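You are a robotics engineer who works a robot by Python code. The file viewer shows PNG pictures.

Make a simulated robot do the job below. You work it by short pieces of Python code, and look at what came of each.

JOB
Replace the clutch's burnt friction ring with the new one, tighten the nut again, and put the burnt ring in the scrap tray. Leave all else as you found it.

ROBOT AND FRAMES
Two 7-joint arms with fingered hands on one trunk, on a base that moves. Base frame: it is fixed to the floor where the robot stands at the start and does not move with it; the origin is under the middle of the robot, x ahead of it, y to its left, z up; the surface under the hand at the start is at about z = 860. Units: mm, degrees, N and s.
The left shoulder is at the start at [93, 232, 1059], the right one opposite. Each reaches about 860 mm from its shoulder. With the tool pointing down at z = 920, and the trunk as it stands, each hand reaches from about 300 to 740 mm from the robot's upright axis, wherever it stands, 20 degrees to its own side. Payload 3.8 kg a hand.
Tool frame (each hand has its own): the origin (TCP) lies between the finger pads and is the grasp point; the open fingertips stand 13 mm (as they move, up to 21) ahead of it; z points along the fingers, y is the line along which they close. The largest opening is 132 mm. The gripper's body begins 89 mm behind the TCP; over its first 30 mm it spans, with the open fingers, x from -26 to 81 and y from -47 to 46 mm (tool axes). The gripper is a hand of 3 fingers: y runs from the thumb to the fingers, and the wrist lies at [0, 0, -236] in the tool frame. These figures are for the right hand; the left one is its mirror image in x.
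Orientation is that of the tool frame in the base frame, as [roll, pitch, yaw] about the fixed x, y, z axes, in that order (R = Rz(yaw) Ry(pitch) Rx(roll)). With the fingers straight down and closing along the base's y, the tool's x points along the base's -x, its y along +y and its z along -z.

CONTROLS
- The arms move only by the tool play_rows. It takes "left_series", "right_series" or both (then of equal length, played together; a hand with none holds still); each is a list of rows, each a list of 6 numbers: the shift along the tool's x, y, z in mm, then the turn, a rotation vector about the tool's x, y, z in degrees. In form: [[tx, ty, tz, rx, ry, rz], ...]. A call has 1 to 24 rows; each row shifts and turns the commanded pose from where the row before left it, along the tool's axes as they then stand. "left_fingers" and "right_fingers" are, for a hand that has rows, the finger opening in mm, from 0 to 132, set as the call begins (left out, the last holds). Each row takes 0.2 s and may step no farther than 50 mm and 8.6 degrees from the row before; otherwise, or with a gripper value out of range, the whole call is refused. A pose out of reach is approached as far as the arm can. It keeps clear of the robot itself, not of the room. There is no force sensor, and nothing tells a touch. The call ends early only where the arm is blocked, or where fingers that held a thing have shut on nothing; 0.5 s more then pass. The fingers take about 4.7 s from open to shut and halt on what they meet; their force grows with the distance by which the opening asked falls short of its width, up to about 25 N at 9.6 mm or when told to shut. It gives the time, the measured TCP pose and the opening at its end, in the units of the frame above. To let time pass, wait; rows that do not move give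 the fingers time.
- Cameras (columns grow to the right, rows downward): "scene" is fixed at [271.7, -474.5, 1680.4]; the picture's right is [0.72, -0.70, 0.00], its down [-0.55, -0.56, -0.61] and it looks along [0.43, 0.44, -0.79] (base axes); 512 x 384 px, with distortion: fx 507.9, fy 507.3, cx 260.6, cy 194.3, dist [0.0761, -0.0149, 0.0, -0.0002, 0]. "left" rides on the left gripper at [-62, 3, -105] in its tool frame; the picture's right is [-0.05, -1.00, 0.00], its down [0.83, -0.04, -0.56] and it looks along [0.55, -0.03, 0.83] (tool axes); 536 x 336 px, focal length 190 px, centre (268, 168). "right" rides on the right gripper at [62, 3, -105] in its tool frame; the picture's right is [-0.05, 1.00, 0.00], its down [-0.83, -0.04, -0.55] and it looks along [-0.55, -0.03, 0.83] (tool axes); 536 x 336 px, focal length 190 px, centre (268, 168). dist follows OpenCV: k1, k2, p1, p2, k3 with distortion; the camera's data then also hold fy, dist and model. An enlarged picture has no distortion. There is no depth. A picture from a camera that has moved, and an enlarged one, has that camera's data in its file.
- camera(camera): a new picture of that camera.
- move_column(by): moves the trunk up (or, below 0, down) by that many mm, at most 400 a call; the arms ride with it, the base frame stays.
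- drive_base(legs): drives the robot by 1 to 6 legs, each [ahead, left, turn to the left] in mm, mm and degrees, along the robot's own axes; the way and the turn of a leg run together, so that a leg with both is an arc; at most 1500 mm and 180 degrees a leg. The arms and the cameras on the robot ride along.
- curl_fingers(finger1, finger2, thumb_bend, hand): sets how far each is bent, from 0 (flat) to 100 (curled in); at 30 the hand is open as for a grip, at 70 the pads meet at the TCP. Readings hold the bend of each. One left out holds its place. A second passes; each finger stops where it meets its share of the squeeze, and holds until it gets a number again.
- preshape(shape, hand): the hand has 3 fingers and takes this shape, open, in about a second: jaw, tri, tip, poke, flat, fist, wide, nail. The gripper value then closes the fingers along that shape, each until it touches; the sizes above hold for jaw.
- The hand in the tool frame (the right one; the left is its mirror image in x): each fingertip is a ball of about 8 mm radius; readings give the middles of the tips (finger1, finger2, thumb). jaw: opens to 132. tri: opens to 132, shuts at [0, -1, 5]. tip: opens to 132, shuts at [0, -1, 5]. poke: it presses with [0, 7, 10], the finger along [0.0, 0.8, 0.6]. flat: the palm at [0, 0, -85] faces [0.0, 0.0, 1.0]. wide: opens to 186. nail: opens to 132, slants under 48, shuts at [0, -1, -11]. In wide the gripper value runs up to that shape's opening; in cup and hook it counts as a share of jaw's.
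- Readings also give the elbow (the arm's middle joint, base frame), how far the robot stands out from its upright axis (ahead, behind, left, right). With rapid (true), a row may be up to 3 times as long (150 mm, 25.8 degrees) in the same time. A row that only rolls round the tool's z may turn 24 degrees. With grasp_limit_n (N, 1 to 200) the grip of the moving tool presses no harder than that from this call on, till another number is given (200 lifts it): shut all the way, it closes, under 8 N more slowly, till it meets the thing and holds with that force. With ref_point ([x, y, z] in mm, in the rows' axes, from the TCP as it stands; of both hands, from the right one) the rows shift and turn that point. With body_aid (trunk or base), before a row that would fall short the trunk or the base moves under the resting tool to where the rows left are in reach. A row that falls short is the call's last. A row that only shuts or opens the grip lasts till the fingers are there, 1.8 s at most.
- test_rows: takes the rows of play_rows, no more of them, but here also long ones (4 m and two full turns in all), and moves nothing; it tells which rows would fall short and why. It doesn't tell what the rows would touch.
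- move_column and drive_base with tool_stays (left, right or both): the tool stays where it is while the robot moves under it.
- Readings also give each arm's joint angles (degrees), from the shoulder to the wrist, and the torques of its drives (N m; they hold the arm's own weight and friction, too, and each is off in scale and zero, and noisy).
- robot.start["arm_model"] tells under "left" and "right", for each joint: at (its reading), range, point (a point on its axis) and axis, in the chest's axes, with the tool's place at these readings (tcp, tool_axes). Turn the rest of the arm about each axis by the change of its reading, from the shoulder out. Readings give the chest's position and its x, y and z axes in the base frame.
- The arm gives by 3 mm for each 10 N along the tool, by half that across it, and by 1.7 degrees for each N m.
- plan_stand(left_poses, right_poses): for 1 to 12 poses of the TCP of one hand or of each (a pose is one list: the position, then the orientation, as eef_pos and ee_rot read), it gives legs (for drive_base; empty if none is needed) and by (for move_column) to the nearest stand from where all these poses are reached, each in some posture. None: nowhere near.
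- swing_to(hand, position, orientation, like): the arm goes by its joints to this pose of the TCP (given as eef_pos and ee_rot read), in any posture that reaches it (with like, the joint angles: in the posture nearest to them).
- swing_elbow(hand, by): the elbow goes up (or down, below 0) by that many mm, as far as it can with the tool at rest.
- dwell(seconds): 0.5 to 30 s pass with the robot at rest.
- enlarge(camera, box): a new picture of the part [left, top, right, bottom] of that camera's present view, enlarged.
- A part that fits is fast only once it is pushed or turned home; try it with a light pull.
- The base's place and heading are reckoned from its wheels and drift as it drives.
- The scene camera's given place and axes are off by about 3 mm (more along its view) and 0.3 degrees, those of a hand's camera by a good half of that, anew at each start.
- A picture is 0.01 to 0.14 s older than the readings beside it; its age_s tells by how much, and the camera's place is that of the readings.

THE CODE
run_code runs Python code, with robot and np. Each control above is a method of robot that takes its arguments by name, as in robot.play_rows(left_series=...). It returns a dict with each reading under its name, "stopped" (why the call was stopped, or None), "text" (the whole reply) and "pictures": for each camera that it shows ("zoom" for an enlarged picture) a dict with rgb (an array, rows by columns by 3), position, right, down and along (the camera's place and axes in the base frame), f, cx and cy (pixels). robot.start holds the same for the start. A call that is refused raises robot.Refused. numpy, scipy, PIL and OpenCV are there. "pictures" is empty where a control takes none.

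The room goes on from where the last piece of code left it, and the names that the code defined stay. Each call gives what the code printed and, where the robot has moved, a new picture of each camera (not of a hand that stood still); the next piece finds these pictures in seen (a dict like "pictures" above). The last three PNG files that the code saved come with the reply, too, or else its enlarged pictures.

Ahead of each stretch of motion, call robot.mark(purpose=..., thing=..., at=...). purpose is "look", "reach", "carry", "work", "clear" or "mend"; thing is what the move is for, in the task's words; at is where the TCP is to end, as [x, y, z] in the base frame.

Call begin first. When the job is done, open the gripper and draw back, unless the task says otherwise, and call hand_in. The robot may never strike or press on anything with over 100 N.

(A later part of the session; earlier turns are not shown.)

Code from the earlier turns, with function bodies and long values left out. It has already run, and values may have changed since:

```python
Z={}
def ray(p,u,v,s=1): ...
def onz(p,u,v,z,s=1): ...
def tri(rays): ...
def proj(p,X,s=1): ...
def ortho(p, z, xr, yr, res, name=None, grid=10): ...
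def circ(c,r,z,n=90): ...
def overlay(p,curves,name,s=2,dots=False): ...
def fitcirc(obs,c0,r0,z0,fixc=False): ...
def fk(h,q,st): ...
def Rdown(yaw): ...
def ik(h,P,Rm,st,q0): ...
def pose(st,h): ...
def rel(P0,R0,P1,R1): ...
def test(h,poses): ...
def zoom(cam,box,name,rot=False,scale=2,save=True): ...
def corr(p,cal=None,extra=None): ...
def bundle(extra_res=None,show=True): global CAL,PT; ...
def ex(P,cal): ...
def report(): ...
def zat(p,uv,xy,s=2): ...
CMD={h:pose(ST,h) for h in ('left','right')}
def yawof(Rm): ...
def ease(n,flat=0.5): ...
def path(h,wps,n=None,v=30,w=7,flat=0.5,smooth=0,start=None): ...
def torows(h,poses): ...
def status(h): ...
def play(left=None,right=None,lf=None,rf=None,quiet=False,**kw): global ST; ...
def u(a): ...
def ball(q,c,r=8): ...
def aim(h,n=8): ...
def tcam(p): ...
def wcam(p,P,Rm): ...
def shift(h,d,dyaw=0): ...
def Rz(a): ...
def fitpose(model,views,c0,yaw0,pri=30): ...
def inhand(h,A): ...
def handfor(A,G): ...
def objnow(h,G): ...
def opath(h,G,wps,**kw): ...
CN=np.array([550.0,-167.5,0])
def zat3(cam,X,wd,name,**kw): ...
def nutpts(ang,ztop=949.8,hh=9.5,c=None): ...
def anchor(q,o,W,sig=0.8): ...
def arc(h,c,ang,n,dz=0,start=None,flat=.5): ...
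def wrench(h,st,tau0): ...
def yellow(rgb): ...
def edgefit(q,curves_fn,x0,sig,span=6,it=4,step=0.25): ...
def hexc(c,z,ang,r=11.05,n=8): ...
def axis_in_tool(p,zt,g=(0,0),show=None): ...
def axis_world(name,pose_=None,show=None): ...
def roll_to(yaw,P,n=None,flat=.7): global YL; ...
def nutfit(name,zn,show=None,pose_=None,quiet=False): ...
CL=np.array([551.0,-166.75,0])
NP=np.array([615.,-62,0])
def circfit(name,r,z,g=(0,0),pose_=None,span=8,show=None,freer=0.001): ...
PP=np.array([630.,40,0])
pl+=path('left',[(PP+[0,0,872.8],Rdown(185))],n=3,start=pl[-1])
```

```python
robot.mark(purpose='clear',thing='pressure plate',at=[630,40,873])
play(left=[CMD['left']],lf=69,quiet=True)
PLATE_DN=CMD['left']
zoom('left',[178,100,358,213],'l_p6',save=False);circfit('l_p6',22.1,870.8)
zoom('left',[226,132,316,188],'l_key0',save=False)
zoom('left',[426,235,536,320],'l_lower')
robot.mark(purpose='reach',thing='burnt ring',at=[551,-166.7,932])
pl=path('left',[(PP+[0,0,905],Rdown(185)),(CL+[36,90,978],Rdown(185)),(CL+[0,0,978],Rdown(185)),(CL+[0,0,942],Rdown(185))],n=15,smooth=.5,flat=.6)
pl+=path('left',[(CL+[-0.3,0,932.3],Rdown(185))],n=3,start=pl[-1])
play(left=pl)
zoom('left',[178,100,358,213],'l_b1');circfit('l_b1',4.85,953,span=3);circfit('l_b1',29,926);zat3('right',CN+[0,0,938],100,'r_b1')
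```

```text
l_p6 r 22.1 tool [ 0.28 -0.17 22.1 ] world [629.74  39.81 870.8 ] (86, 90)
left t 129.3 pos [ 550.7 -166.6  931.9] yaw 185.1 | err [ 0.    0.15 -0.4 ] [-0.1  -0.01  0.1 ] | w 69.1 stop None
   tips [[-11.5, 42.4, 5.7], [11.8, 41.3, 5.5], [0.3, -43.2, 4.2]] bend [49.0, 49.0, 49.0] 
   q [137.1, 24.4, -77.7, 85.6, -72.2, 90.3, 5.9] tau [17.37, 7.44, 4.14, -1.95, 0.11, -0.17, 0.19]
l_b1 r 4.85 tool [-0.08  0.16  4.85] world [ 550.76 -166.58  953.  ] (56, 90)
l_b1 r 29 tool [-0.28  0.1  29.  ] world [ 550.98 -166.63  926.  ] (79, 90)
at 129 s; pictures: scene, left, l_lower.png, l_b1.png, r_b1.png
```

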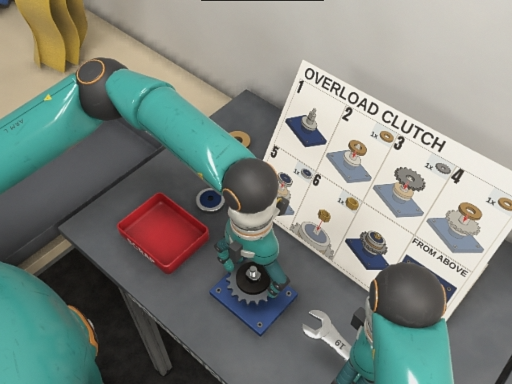

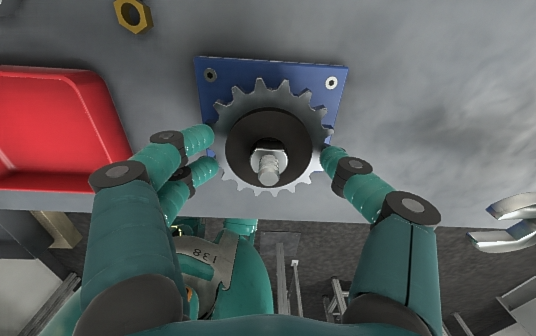

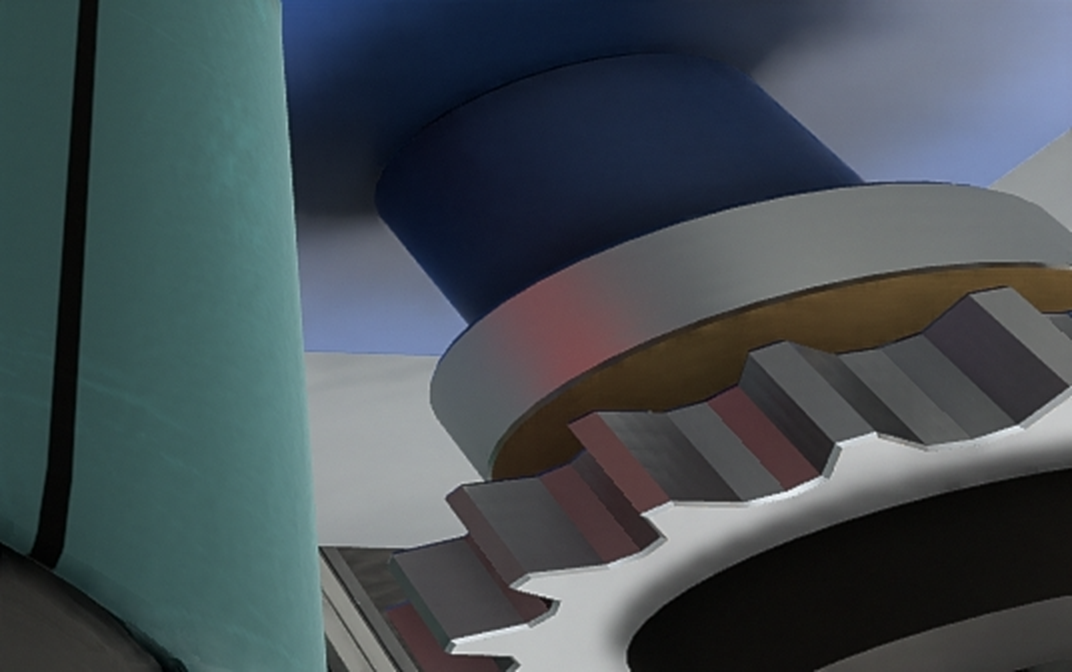

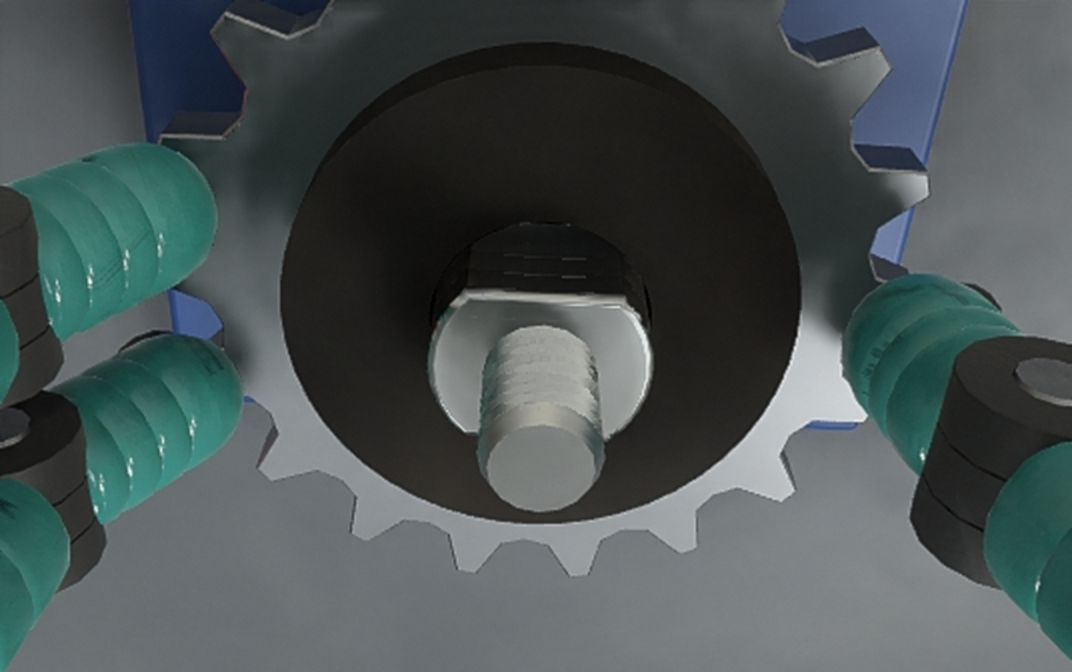

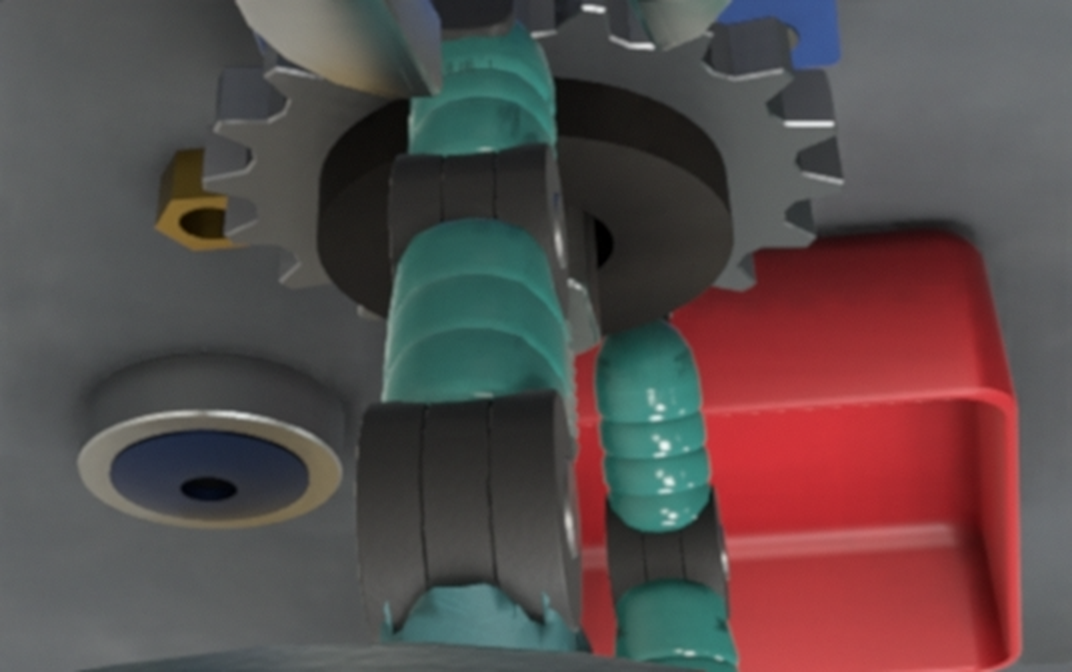

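```python
play(left=[CMD['left']],lf=50)
zoom('left',[178,100,358,213],'l_b2');circfit('l_b2',4.85,953,span=3);circfit('l_b2',29,926)
robot.mark(purpose='carry',thing='burnt ring',at=[517,47,878])
play(left=path('left',[shift('left',[0,0,6])],n=4))
zoom('left',[178,100,358,213],'l_b3');circfit('l_b3',29,932);zat3('right',CN+[0,0,938],100,'r_b3')
```

```text
left t 130.4 pos [ 550.7 -166.4  932. ] yaw 185.1 | err [ 0.    0.35 -0.3 ] [ 0.  -0.   0.1] | w 62.3 stop None
   tips [[-11.8, 40.4, 5.6], [12.0, 40.7, 5.3], [-0.2, -38.6, 4.4]] bend [50.0, 50.0, 52.0] 
   q [137.2, 24.4, -77.7, 85.5, -72.2, 90.4, 5.9] tau [18.1, 6.83, 4.28, -2.01, 0.23, -0.28, 0.18]
l_b2 r 4.85 tool [0.01 0.02 4.85] world [ 550.68 -166.73  953.  ] (60, 90)
l_b2 r 29 tool [-0.11 -0.61 29.  ] world [ 550.86 -167.35  926.  ] (75, 90)
left t 131.8 pos [ 551.  -165.   937.2] yaw 185.1 | err [ 0.3   1.75 -1.1 ] [-0.1  -0.01  0.1 ] | w 62.3 stop None
   tips [[-11.8, 40.4, 5.6], [12.0, 40.7, 5.3], [-0.2, -38.6, 4.4]] bend [50.0, 50.0, 52.0] 
   q [137.6, 24.5, -77.3, 85.1, -71.7, 91.0, 5.6] tau [19.64, 9.11, 5.1, -2.25, -0.07, -0.19, 0.2]
l_b3 r 29 tool [-0.14 -0.63 29.  ] world [ 550.9  -167.36  932.  ] (76, 90)
at 132 s; pictures: scene, left, l_b2.png, l_b3.png, r_b3.png
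```

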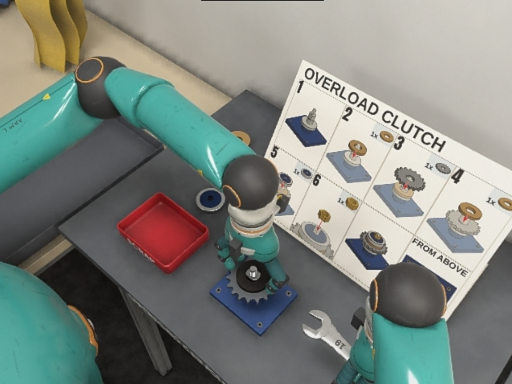

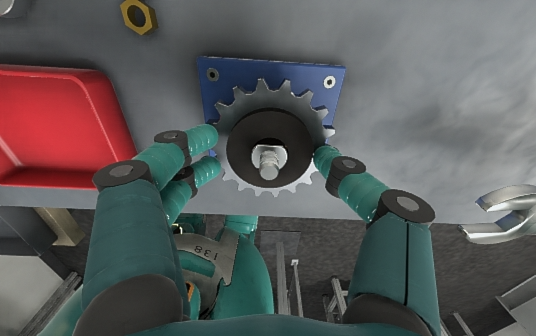

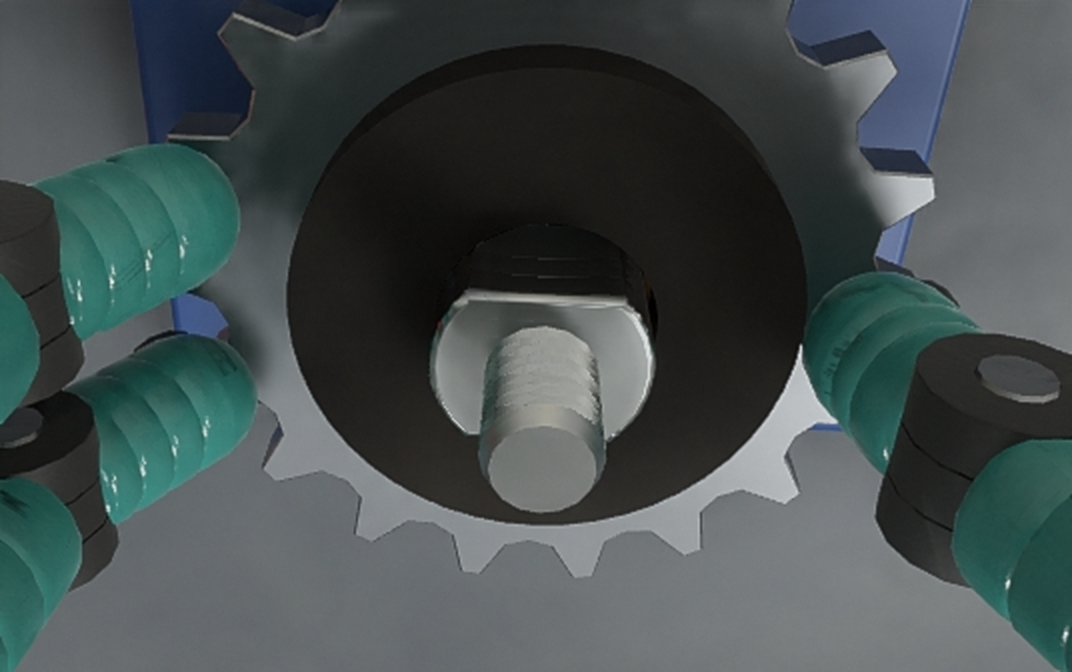

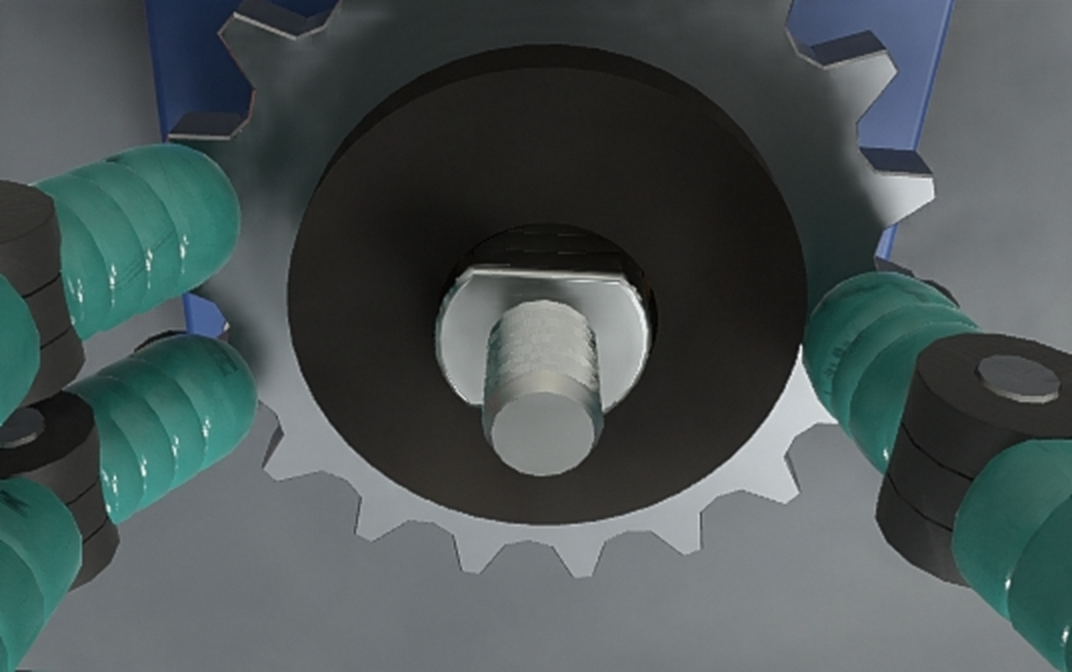

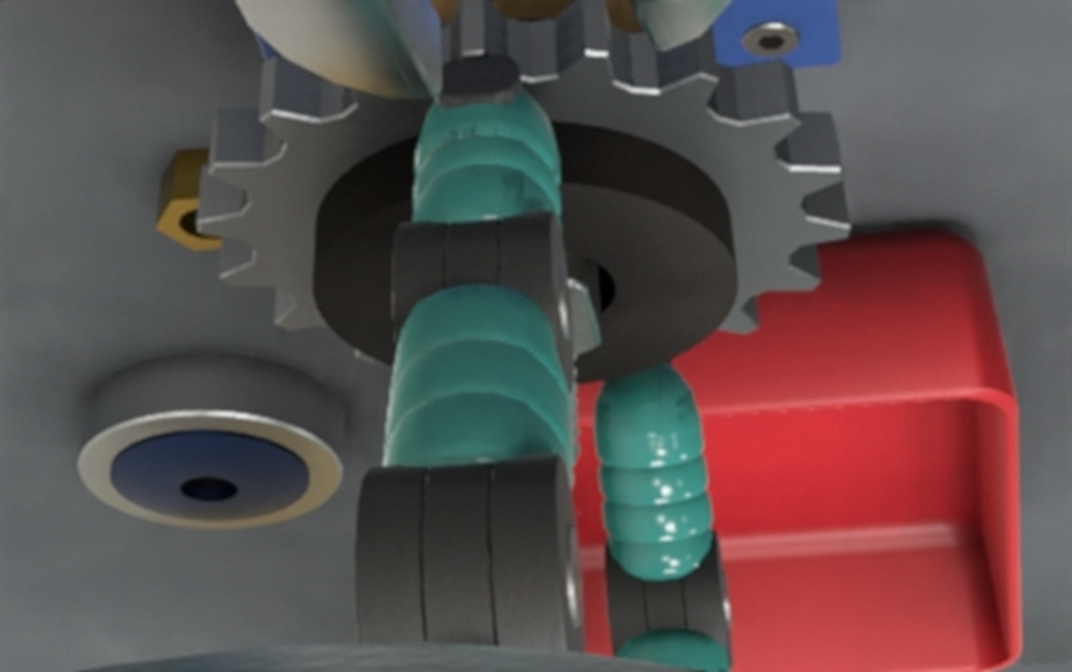

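```python
robot.mark(purpose='mend',thing='burnt ring',at=[550.7,-166.7,933.6])
play(left=path('left',[shift('left',[0,0,-6])],n=3),quiet=True)
play(left=[CMD['left']],lf=68,quiet=True)
play(left=[shift('left',[0,0,1.3])],quiet=True)
play(left=[CMD['left']],lf=50)
zoom('left',[178,100,358,213],'l_b4');circfit('l_b4',4.85,953,span=3);circfit('l_b4',29,926);zat3('right',CN+[0,0,930],100,'r_b4')
```

```text
left t 135.7 pos [ 551.1 -166.4  933.6] yaw 185.1 | err [0.4  0.35 0.  ] [-0.1  -0.01  0.1 ] | w 51.0 stop None
   tips [[-11.6, 33.1, 5.7], [12.4, 33.3, 4.2], [0.1, -34.2, 4.0]] bend [55.0, 55.0, 55.0] 
   q [137.2, 24.5, -77.5, 85.5, -72.1, 90.6, 5.8] tau [17.61, 8.55, 3.94, -1.54, 0.1, 0.0, 0.19]
l_b4 r 4.85 tool [-0.55 -0.14  4.85] world [ 551.26 -166.84  953.  ] (77, 90)
l_b4 r 29 tool [-0.74  0.84 29.  ] world [ 551.36 -165.85  926.  ] (41, 90)
at 136 s; pictures: scene, left, l_b4.png, r_b4.png
```

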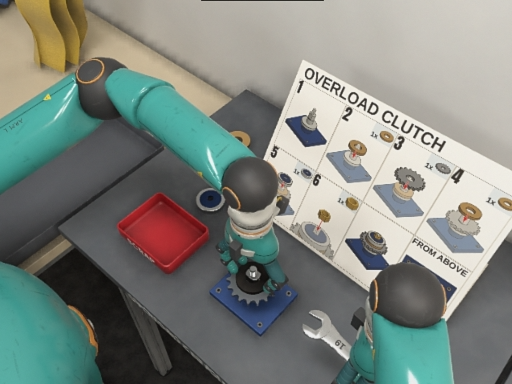

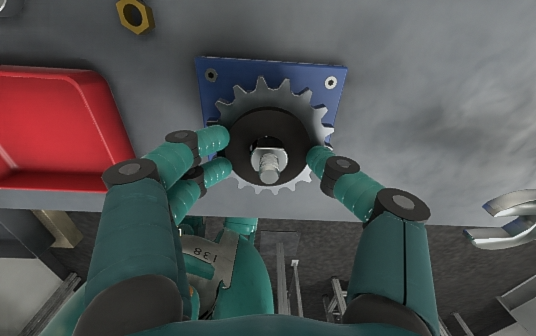

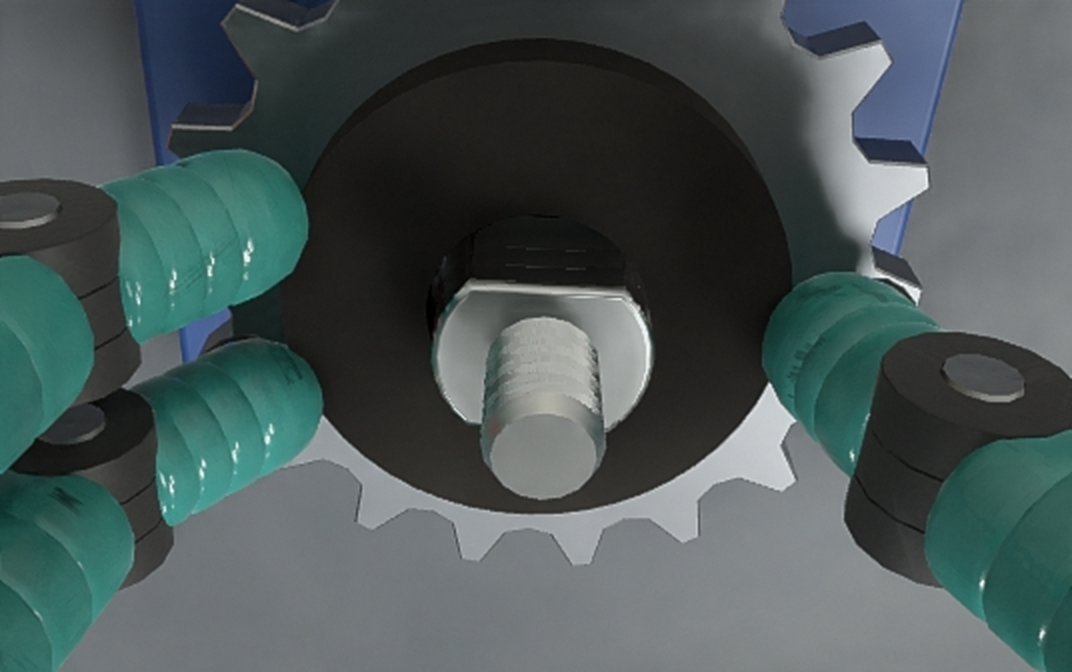

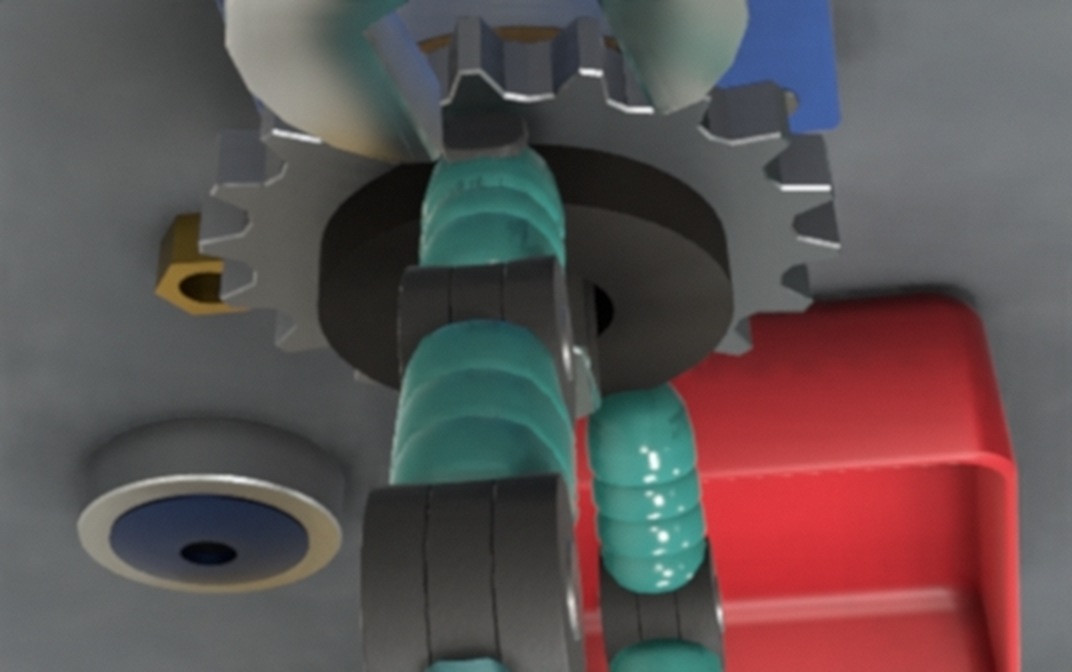

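```python
robot.mark(purpose='carry',thing='burnt ring',at=[517,47,878])
play(left=path('left',[shift('left',[0,-0.3,6])],n=5))
zoom('left',[178,100,358,213],'l_b5');circfit('l_b5',29,932);zat3('right',CN+[0,0,930],100,'r_b5')
q=corr(Z['l_p5']);print('tray',[onz(corr(dict(Z['s_tray'],cam='scene')),*uv,890,2) for uv in [(165,325),(465,90),(825,355),(520,635)]])
```

```text
left t 137.1 pos [ 551.4 -167.7  938.9] yaw 185.1 | err [ 0.7  -0.65 -0.7 ] [-0.1  -0.01  0.1 ] | w 49.5 stop None
   tips [[-11.6, 33.1, 5.7], [12.0, 33.0, 5.0], [0.1, -34.2, 4.0]] bend [55.0, 55.0, 55.0] 
   q [137.7, 24.4, -77.2, 84.8, -71.7, 91.1, 5.4] tau [18.18, 7.9, 4.18, -1.52, 0.08, -0.17, 0.23]
l_b5 r 29 tool [-1.36  0.78 29.  ] world [ 551.99 -166.15  932.  ] (17, 90)
tray [array([457.26, 104.32, 890.  ]), array([559.41, 112.36, 890.  ]), array([573.16, -20.94, 890.  ]), array([466.95, -31.78, 890.  ])]
at 137 s; pictures: scene, left, l_b5.png, r_b5.png
```

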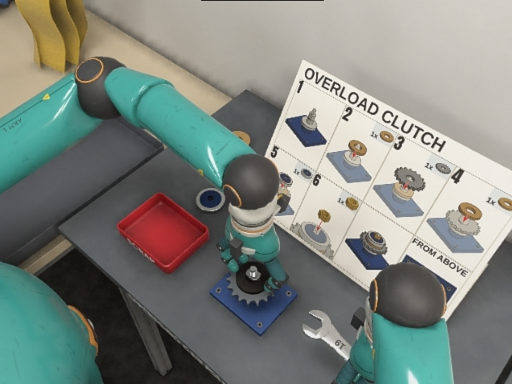

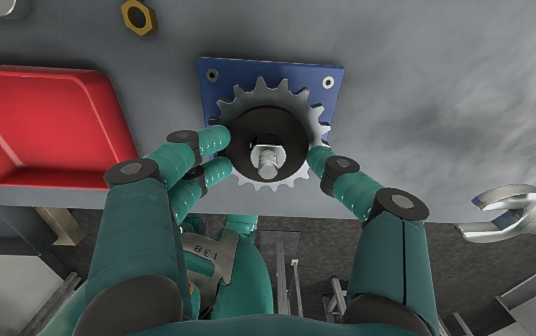

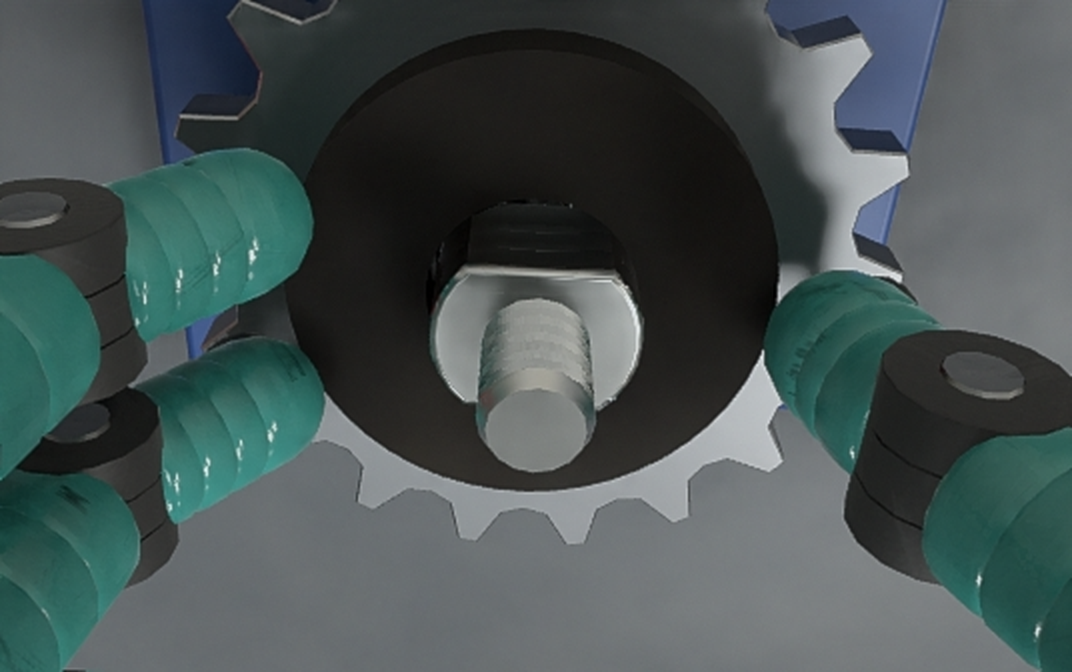

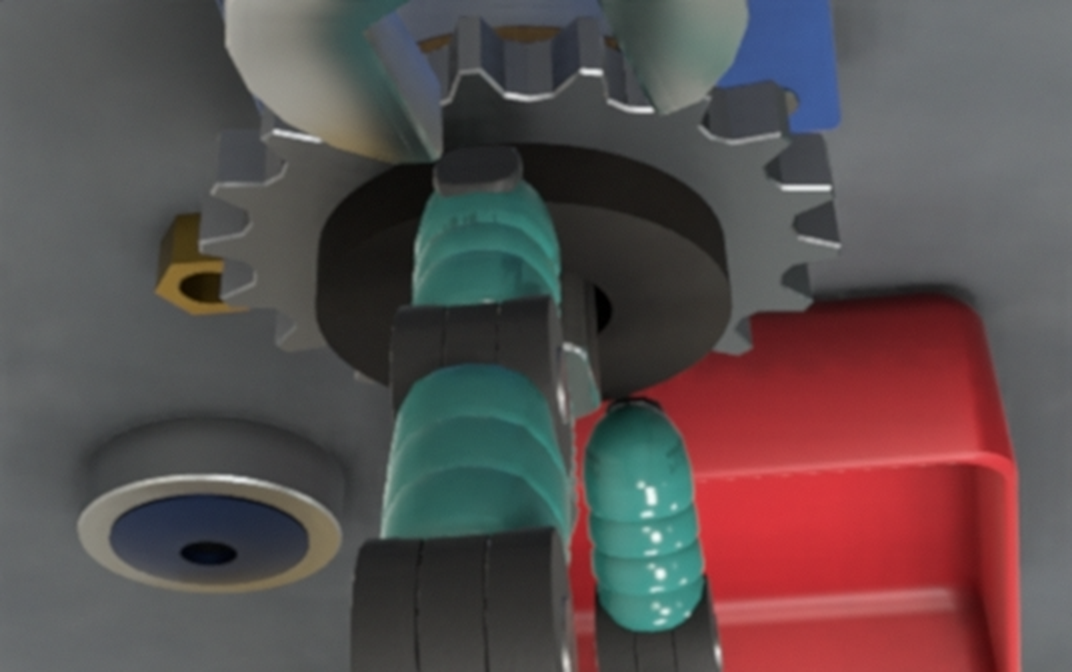

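```python
robot.mark(purpose='mend',thing='burnt ring',at=[551,-166.5,921])
ST=robot.preshape(shape='nail',hand='left')
play(left=[CMD['left']]*4,lf=60)
zoom('left',[168,100,368,225],'l_b6');zat3('right',CN+[0,0,935],100,'r_b6');zat3('scene',CN+[0,0,935],86,'s_b6')
```

```text
left t 140.5 pos [ 551.5 -167.7  938.9] yaw 185.1 | err [ 0.8  -0.65 -0.7 ] [-0.1  -0.01  0.1 ] | w 60.6 stop None
   tips [[-12.1, 37.7, -2.4], [11.5, 37.7, -1.0], [-0.2, -39.7, -4.0]] bend [53.0, 54.0, 42.0] 
   q [137.7, 24.4, -77.2, 84.8, -71.7, 91.1, 5.5] tau [18.08, 7.4, 3.91, -1.61, 0.12, -0.11, 0.18]
at 141 s; pictures: scene, left, l_b6.png, r_b6.png, s_b6.png
```

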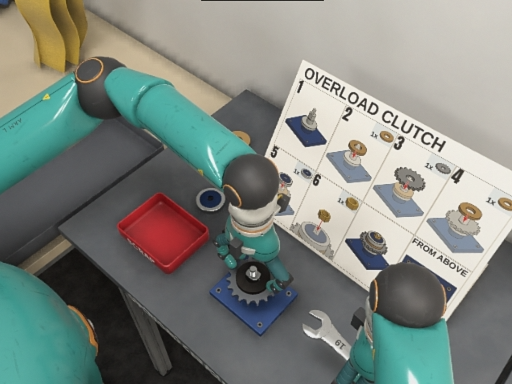

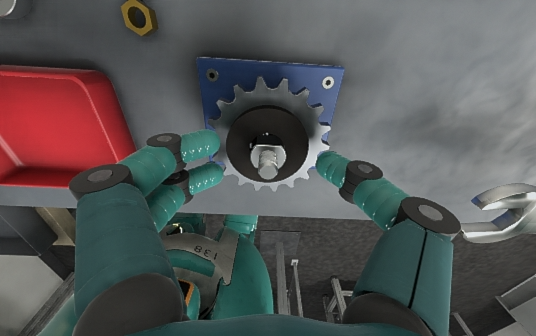

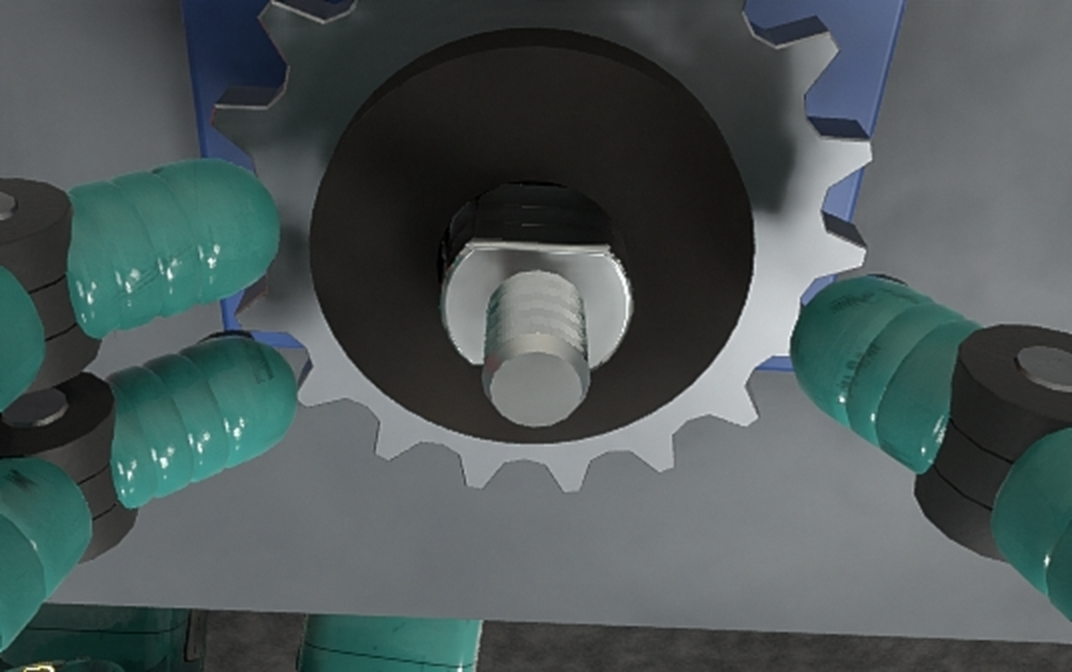

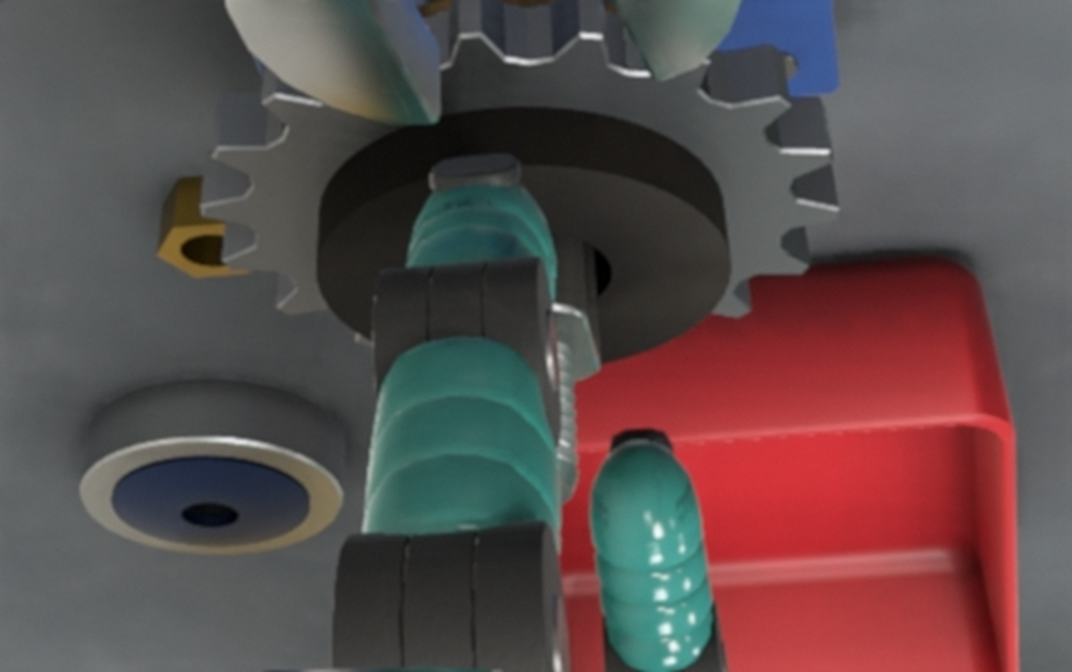

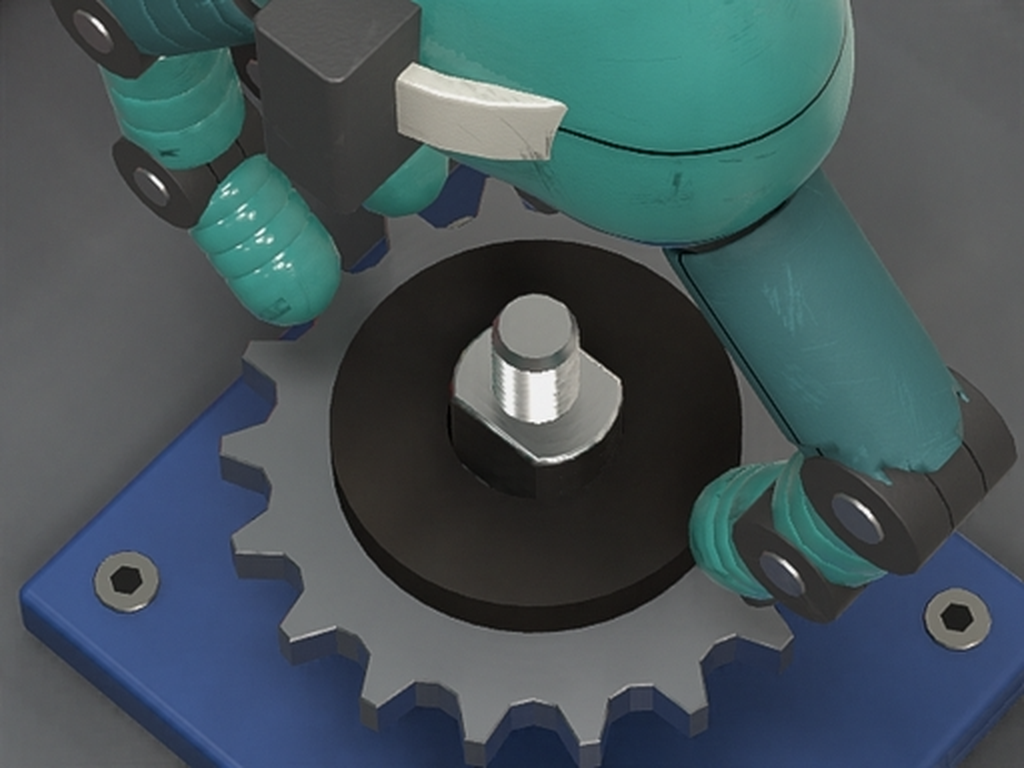

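```python
play(left=path('left',[(np.array([551.0,-166.4,922.6]),Rdown(185))],n=5),lf=54)
play(left=[CMD['left']],lf=40)
zoom('left',[178,110,358,223],'l_b7');circfit('l_b7',29,925.8)
robot.mark(purpose='carry',thing='burnt ring',at=[514,41,868])
play(left=path('left',[shift('left',[0,0,6])],n=7))
zoom('left',[178,110,358,223],'l_b8');circfit('l_b8',29,931.8,freer=1);zat3('right',CN+[0,0,930],100,'r_b8')
```

```text
left t 141.8 pos [ 550.9 -167.8  921.7] yaw 185.1 | err [-0.1 -1.4 -0.9] [-0.1  -0.01  0.1 ] | w 56.0 stop None
   tips [[-12.0, 36.2, -5.2], [11.8, 34.6, -5.6], [-0.2, -35.4, -7.0]] bend [56.0, 56.0, 42.0] 
   q [136.3, 24.2, -78.0, 86.0, -73.0, 89.7, 6.1] tau [16.7, 6.98, 3.87, -1.38, 0.0, -0.11, 0.21]
left t 142.2 pos [ 550.8 -167.7  921.6] yaw 185.1 | err [-0.2 -1.3 -1. ] [-0.1  -0.01  0.1 ] | w 55.2 stop None
   tips [[-11.7, 34.1, -5.6], [11.8, 34.6, -5.6], [0.5, -34.7, -8.1]] bend [56.0, 57.0, 42.0] 
   q [136.3, 24.2, -78.0, 86.0, -73.0, 89.7, 6.1] tau [17.37, 7.49, 4.1, -1.57, 0.12, -0.04, 0.22]
l_b7 r 29 tool [-0.76  1.17 29.  ] world [ 551.66 -165.17  925.8 ] (33, 90)
left t 144.1 pos [ 551.  -167.4  927.8] yaw 185.1 | err [ 0.  -1.  -0.8] [-0.1  -0.01  0.1 ] | w 47.8 stop None
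   tips [[-12.0, 32.5, -7.2], [11.9, 28.2, -9.1], [0.8, -31.8, -8.5]] bend [58.0, 61.0, 42.0] 
   q [136.6, 24.4, -77.7, 85.8, -72.7, 90.1, 6.0] tau [17.78, 8.4, 3.99, -1.89, 0.19, 0.51, 0.19]
l_b8 r 29 tool [-2.28  0.99 27.58] world [ 553.19 -165.21  931.8 ] (45, 90)
at 144 s; pictures: scene, left, l_b7.png, l_b8.png, r_b8.png
```

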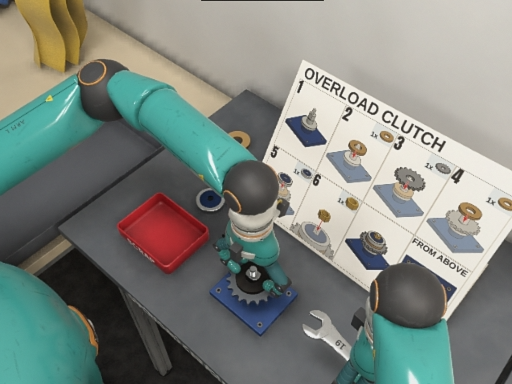

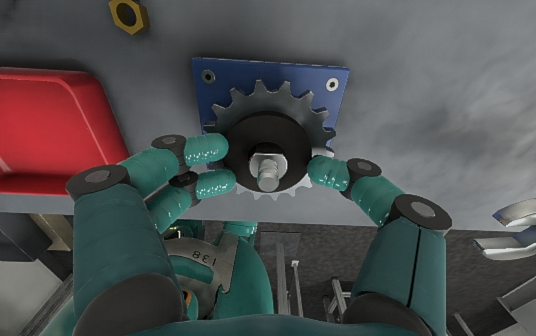

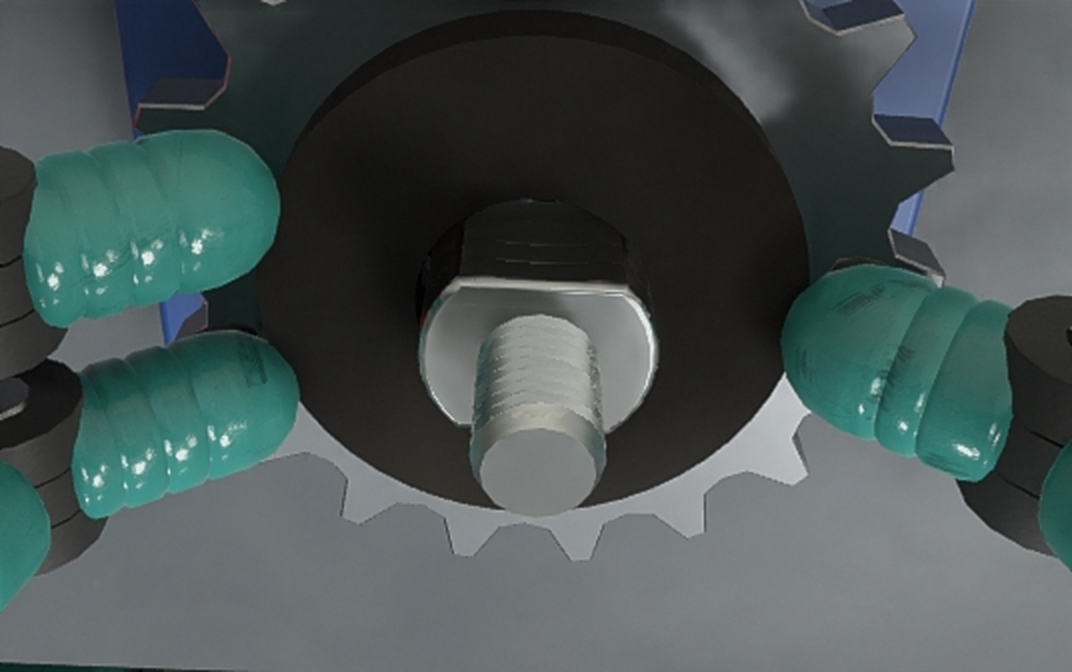

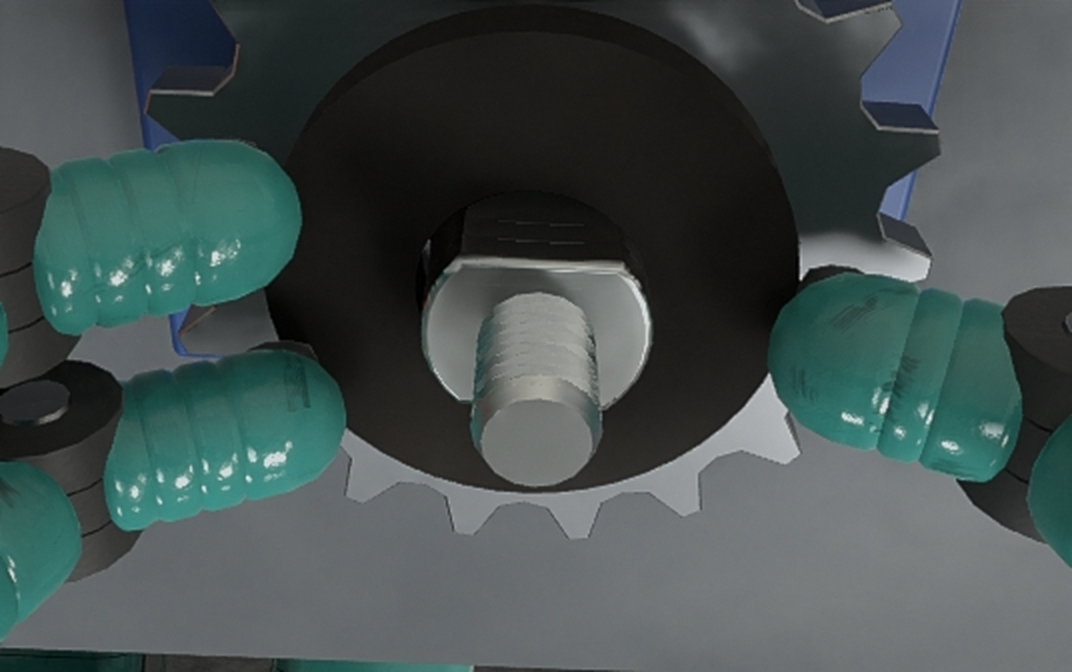

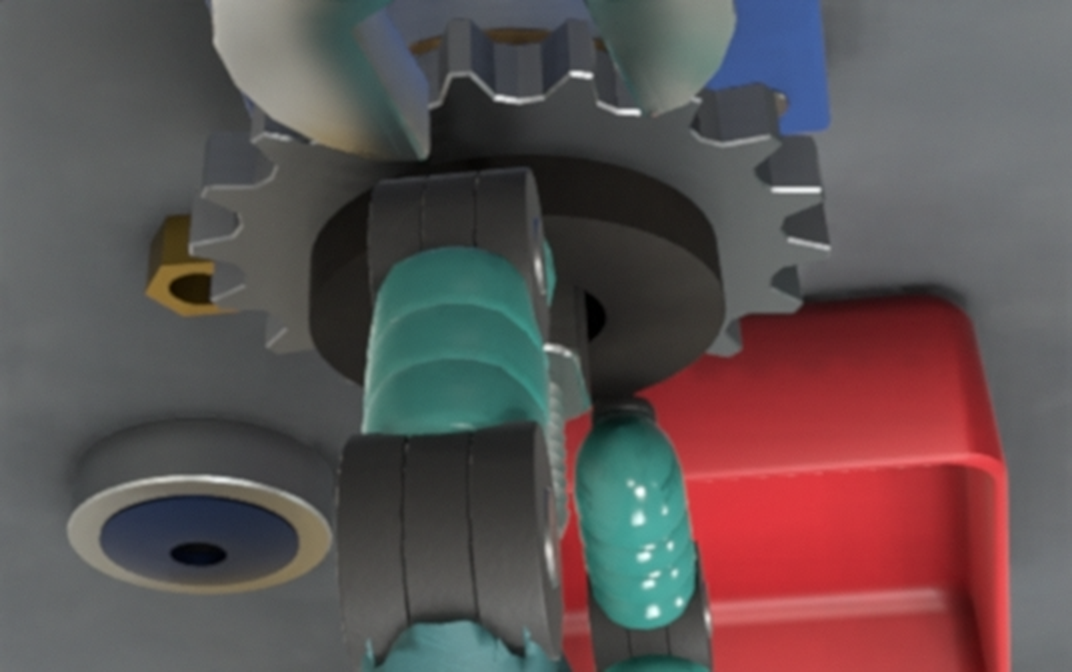

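```python
robot.mark(purpose='mend',thing='burnt ring',at=[551.2,-166.2,924])
play(left=[CMD['left']],lf=55,quiet=True)
play(left=path('left',[(np.array([551.2,-166.2,923.8]),Rdown(185))],n=2))
play(left=[CMD['left']]*10,lf=0)
zoom('left',[178,110,358,223],'l_b9');circfit('l_b9',29,925.6,freer=1);zat3('scene',CN+[0,0,925],86,'s_b9')
```

```text
left t 145.9 pos [ 552.1 -167.2  923.4] yaw 185.1 | err [ 0.9 -1.  -0.4] [-0.1  -0.01  0.1 ] | w 54.4 stop None
   tips [[-11.9, 35.1, -6.0], [11.8, 35.8, -6.0], [-0.4, -36.6, -7.0]] bend [56.0, 55.0, 42.0] 
   q [136.3, 24.4, -77.9, 86.1, -73.0, 89.8, 6.1] tau [17.33, 6.95, 4.36, -1.24, 0.09, -0.18, 0.2]
left t 148.7 pos [ 552.  -167.2  923.6] yaw 185.1 | err [ 0.8 -1.  -0.2] [-0.1  -0.01  0.1 ] | w 47.8 stop None
   tips [[-12.6, 31.6, -10.6], [11.6, 31.8, -11.3], [0.3, -34.6, -9.9]] bend [60.0, 60.0, 42.0] 
   q [136.3, 24.4, -77.9, 86.1, -73.0, 89.8, 6.1] tau [17.71, 7.23, 4.15, -1.56, 0.14, -0.15, 0.2]
l_b9 r 29 tool [ 0.98 -0.13 29.29] world [ 550.23 -166.42  925.6 ] (53, 90)
at 149 s; pictures: scene, left, l_b9.png, s_b9.png
```

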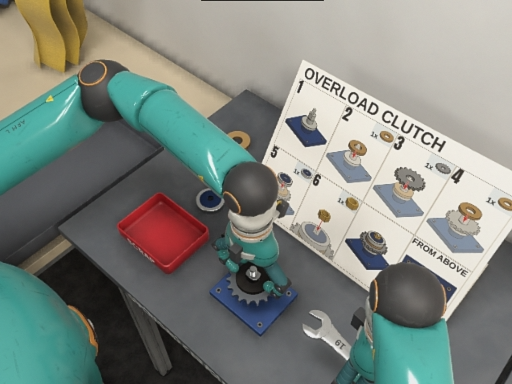

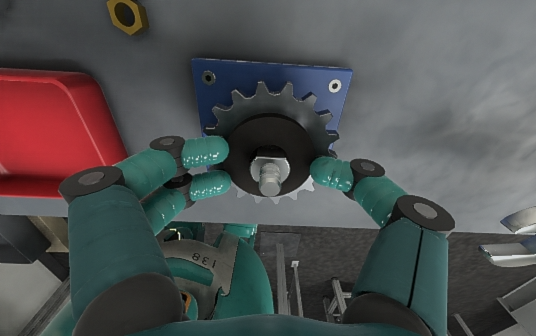

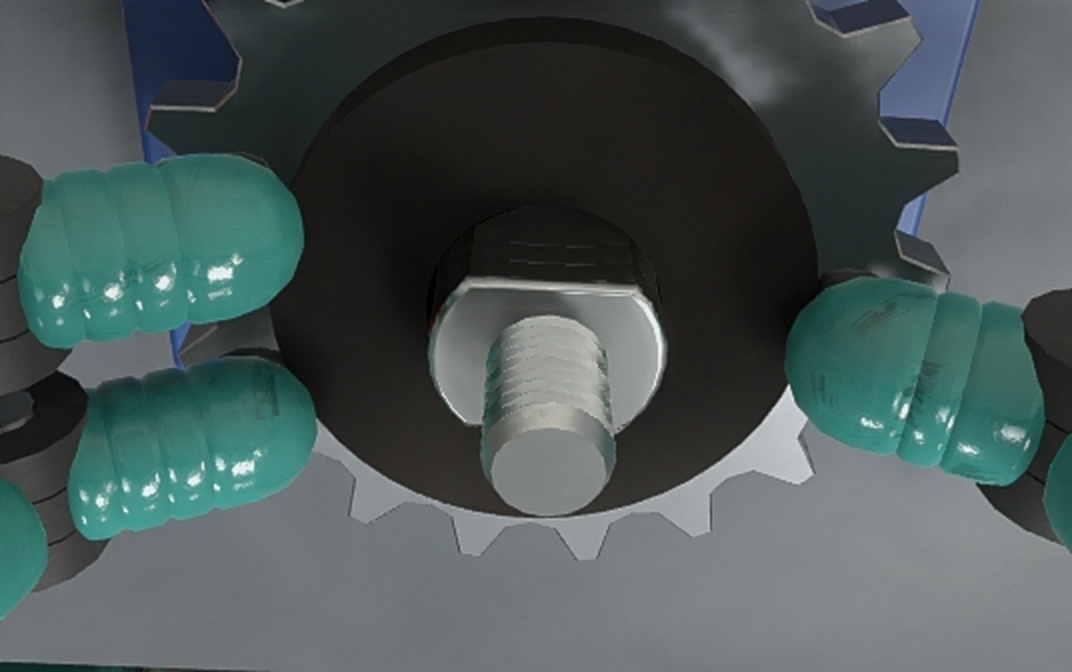

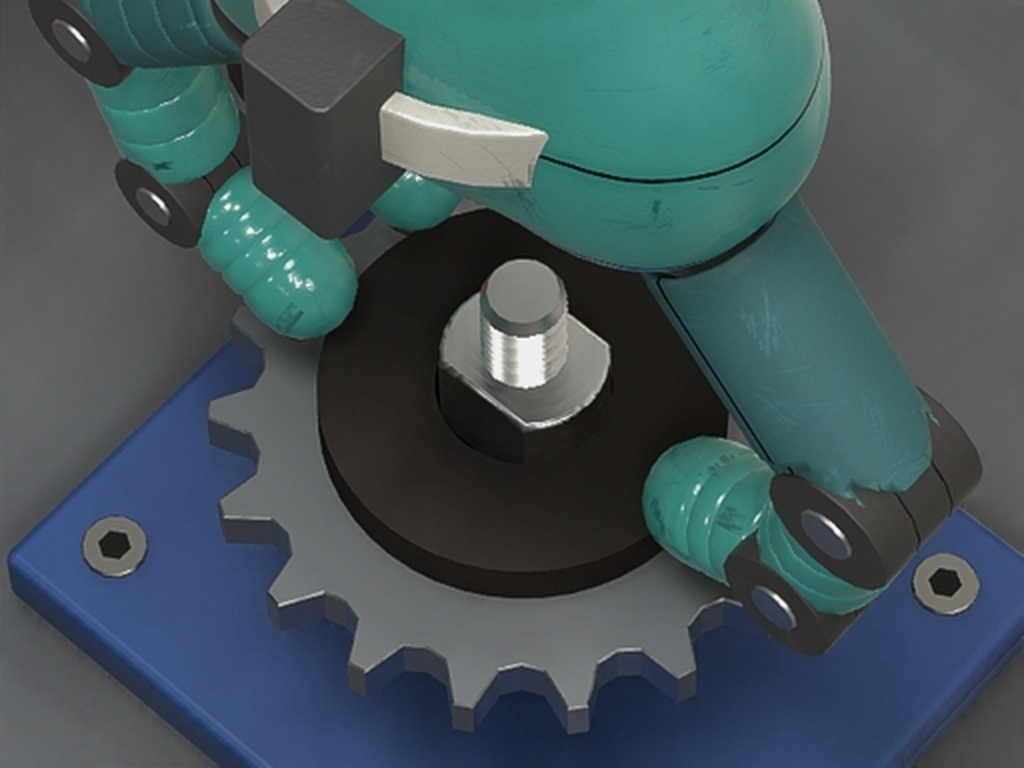

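```python
robot.mark(purpose='carry',thing='burnt ring',at=[514,41,862])
play(left=path('left',[shift('left',[-0.3,-0.2,6])],n=6))
zoom('left',[178,110,358,223],'l_b10');circfit('l_b10',29,931.6,freer=1);zat3('right',CN+[0,0,930],100,'r_b10')
```

```text
left t 150.4 pos [ 551.9 -166.3  928.3] yaw 185.1 | err [ 1.   0.1 -1.5] [-0.1  -0.01  0.1 ] | w 48.1 stop None
   tips [[-12.6, 31.6, -10.6], [11.6, 31.8, -11.3], [0.3, -34.6, -9.9]] bend [60.0, 60.0, 42.0] 
   q [136.7, 24.6, -77.5, 85.9, -72.5, 90.4, 6.0] tau [17.92, 7.12, 4.5, -1.86, 0.28, -0.02, 0.17]
l_b10 r 29 tool [ 0.99 -0.15 29.28] world [ 549.93 -166.63  931.6 ] (55, 90)
at 150 s; pictures: scene, left, l_b10.png, r_b10.png
```

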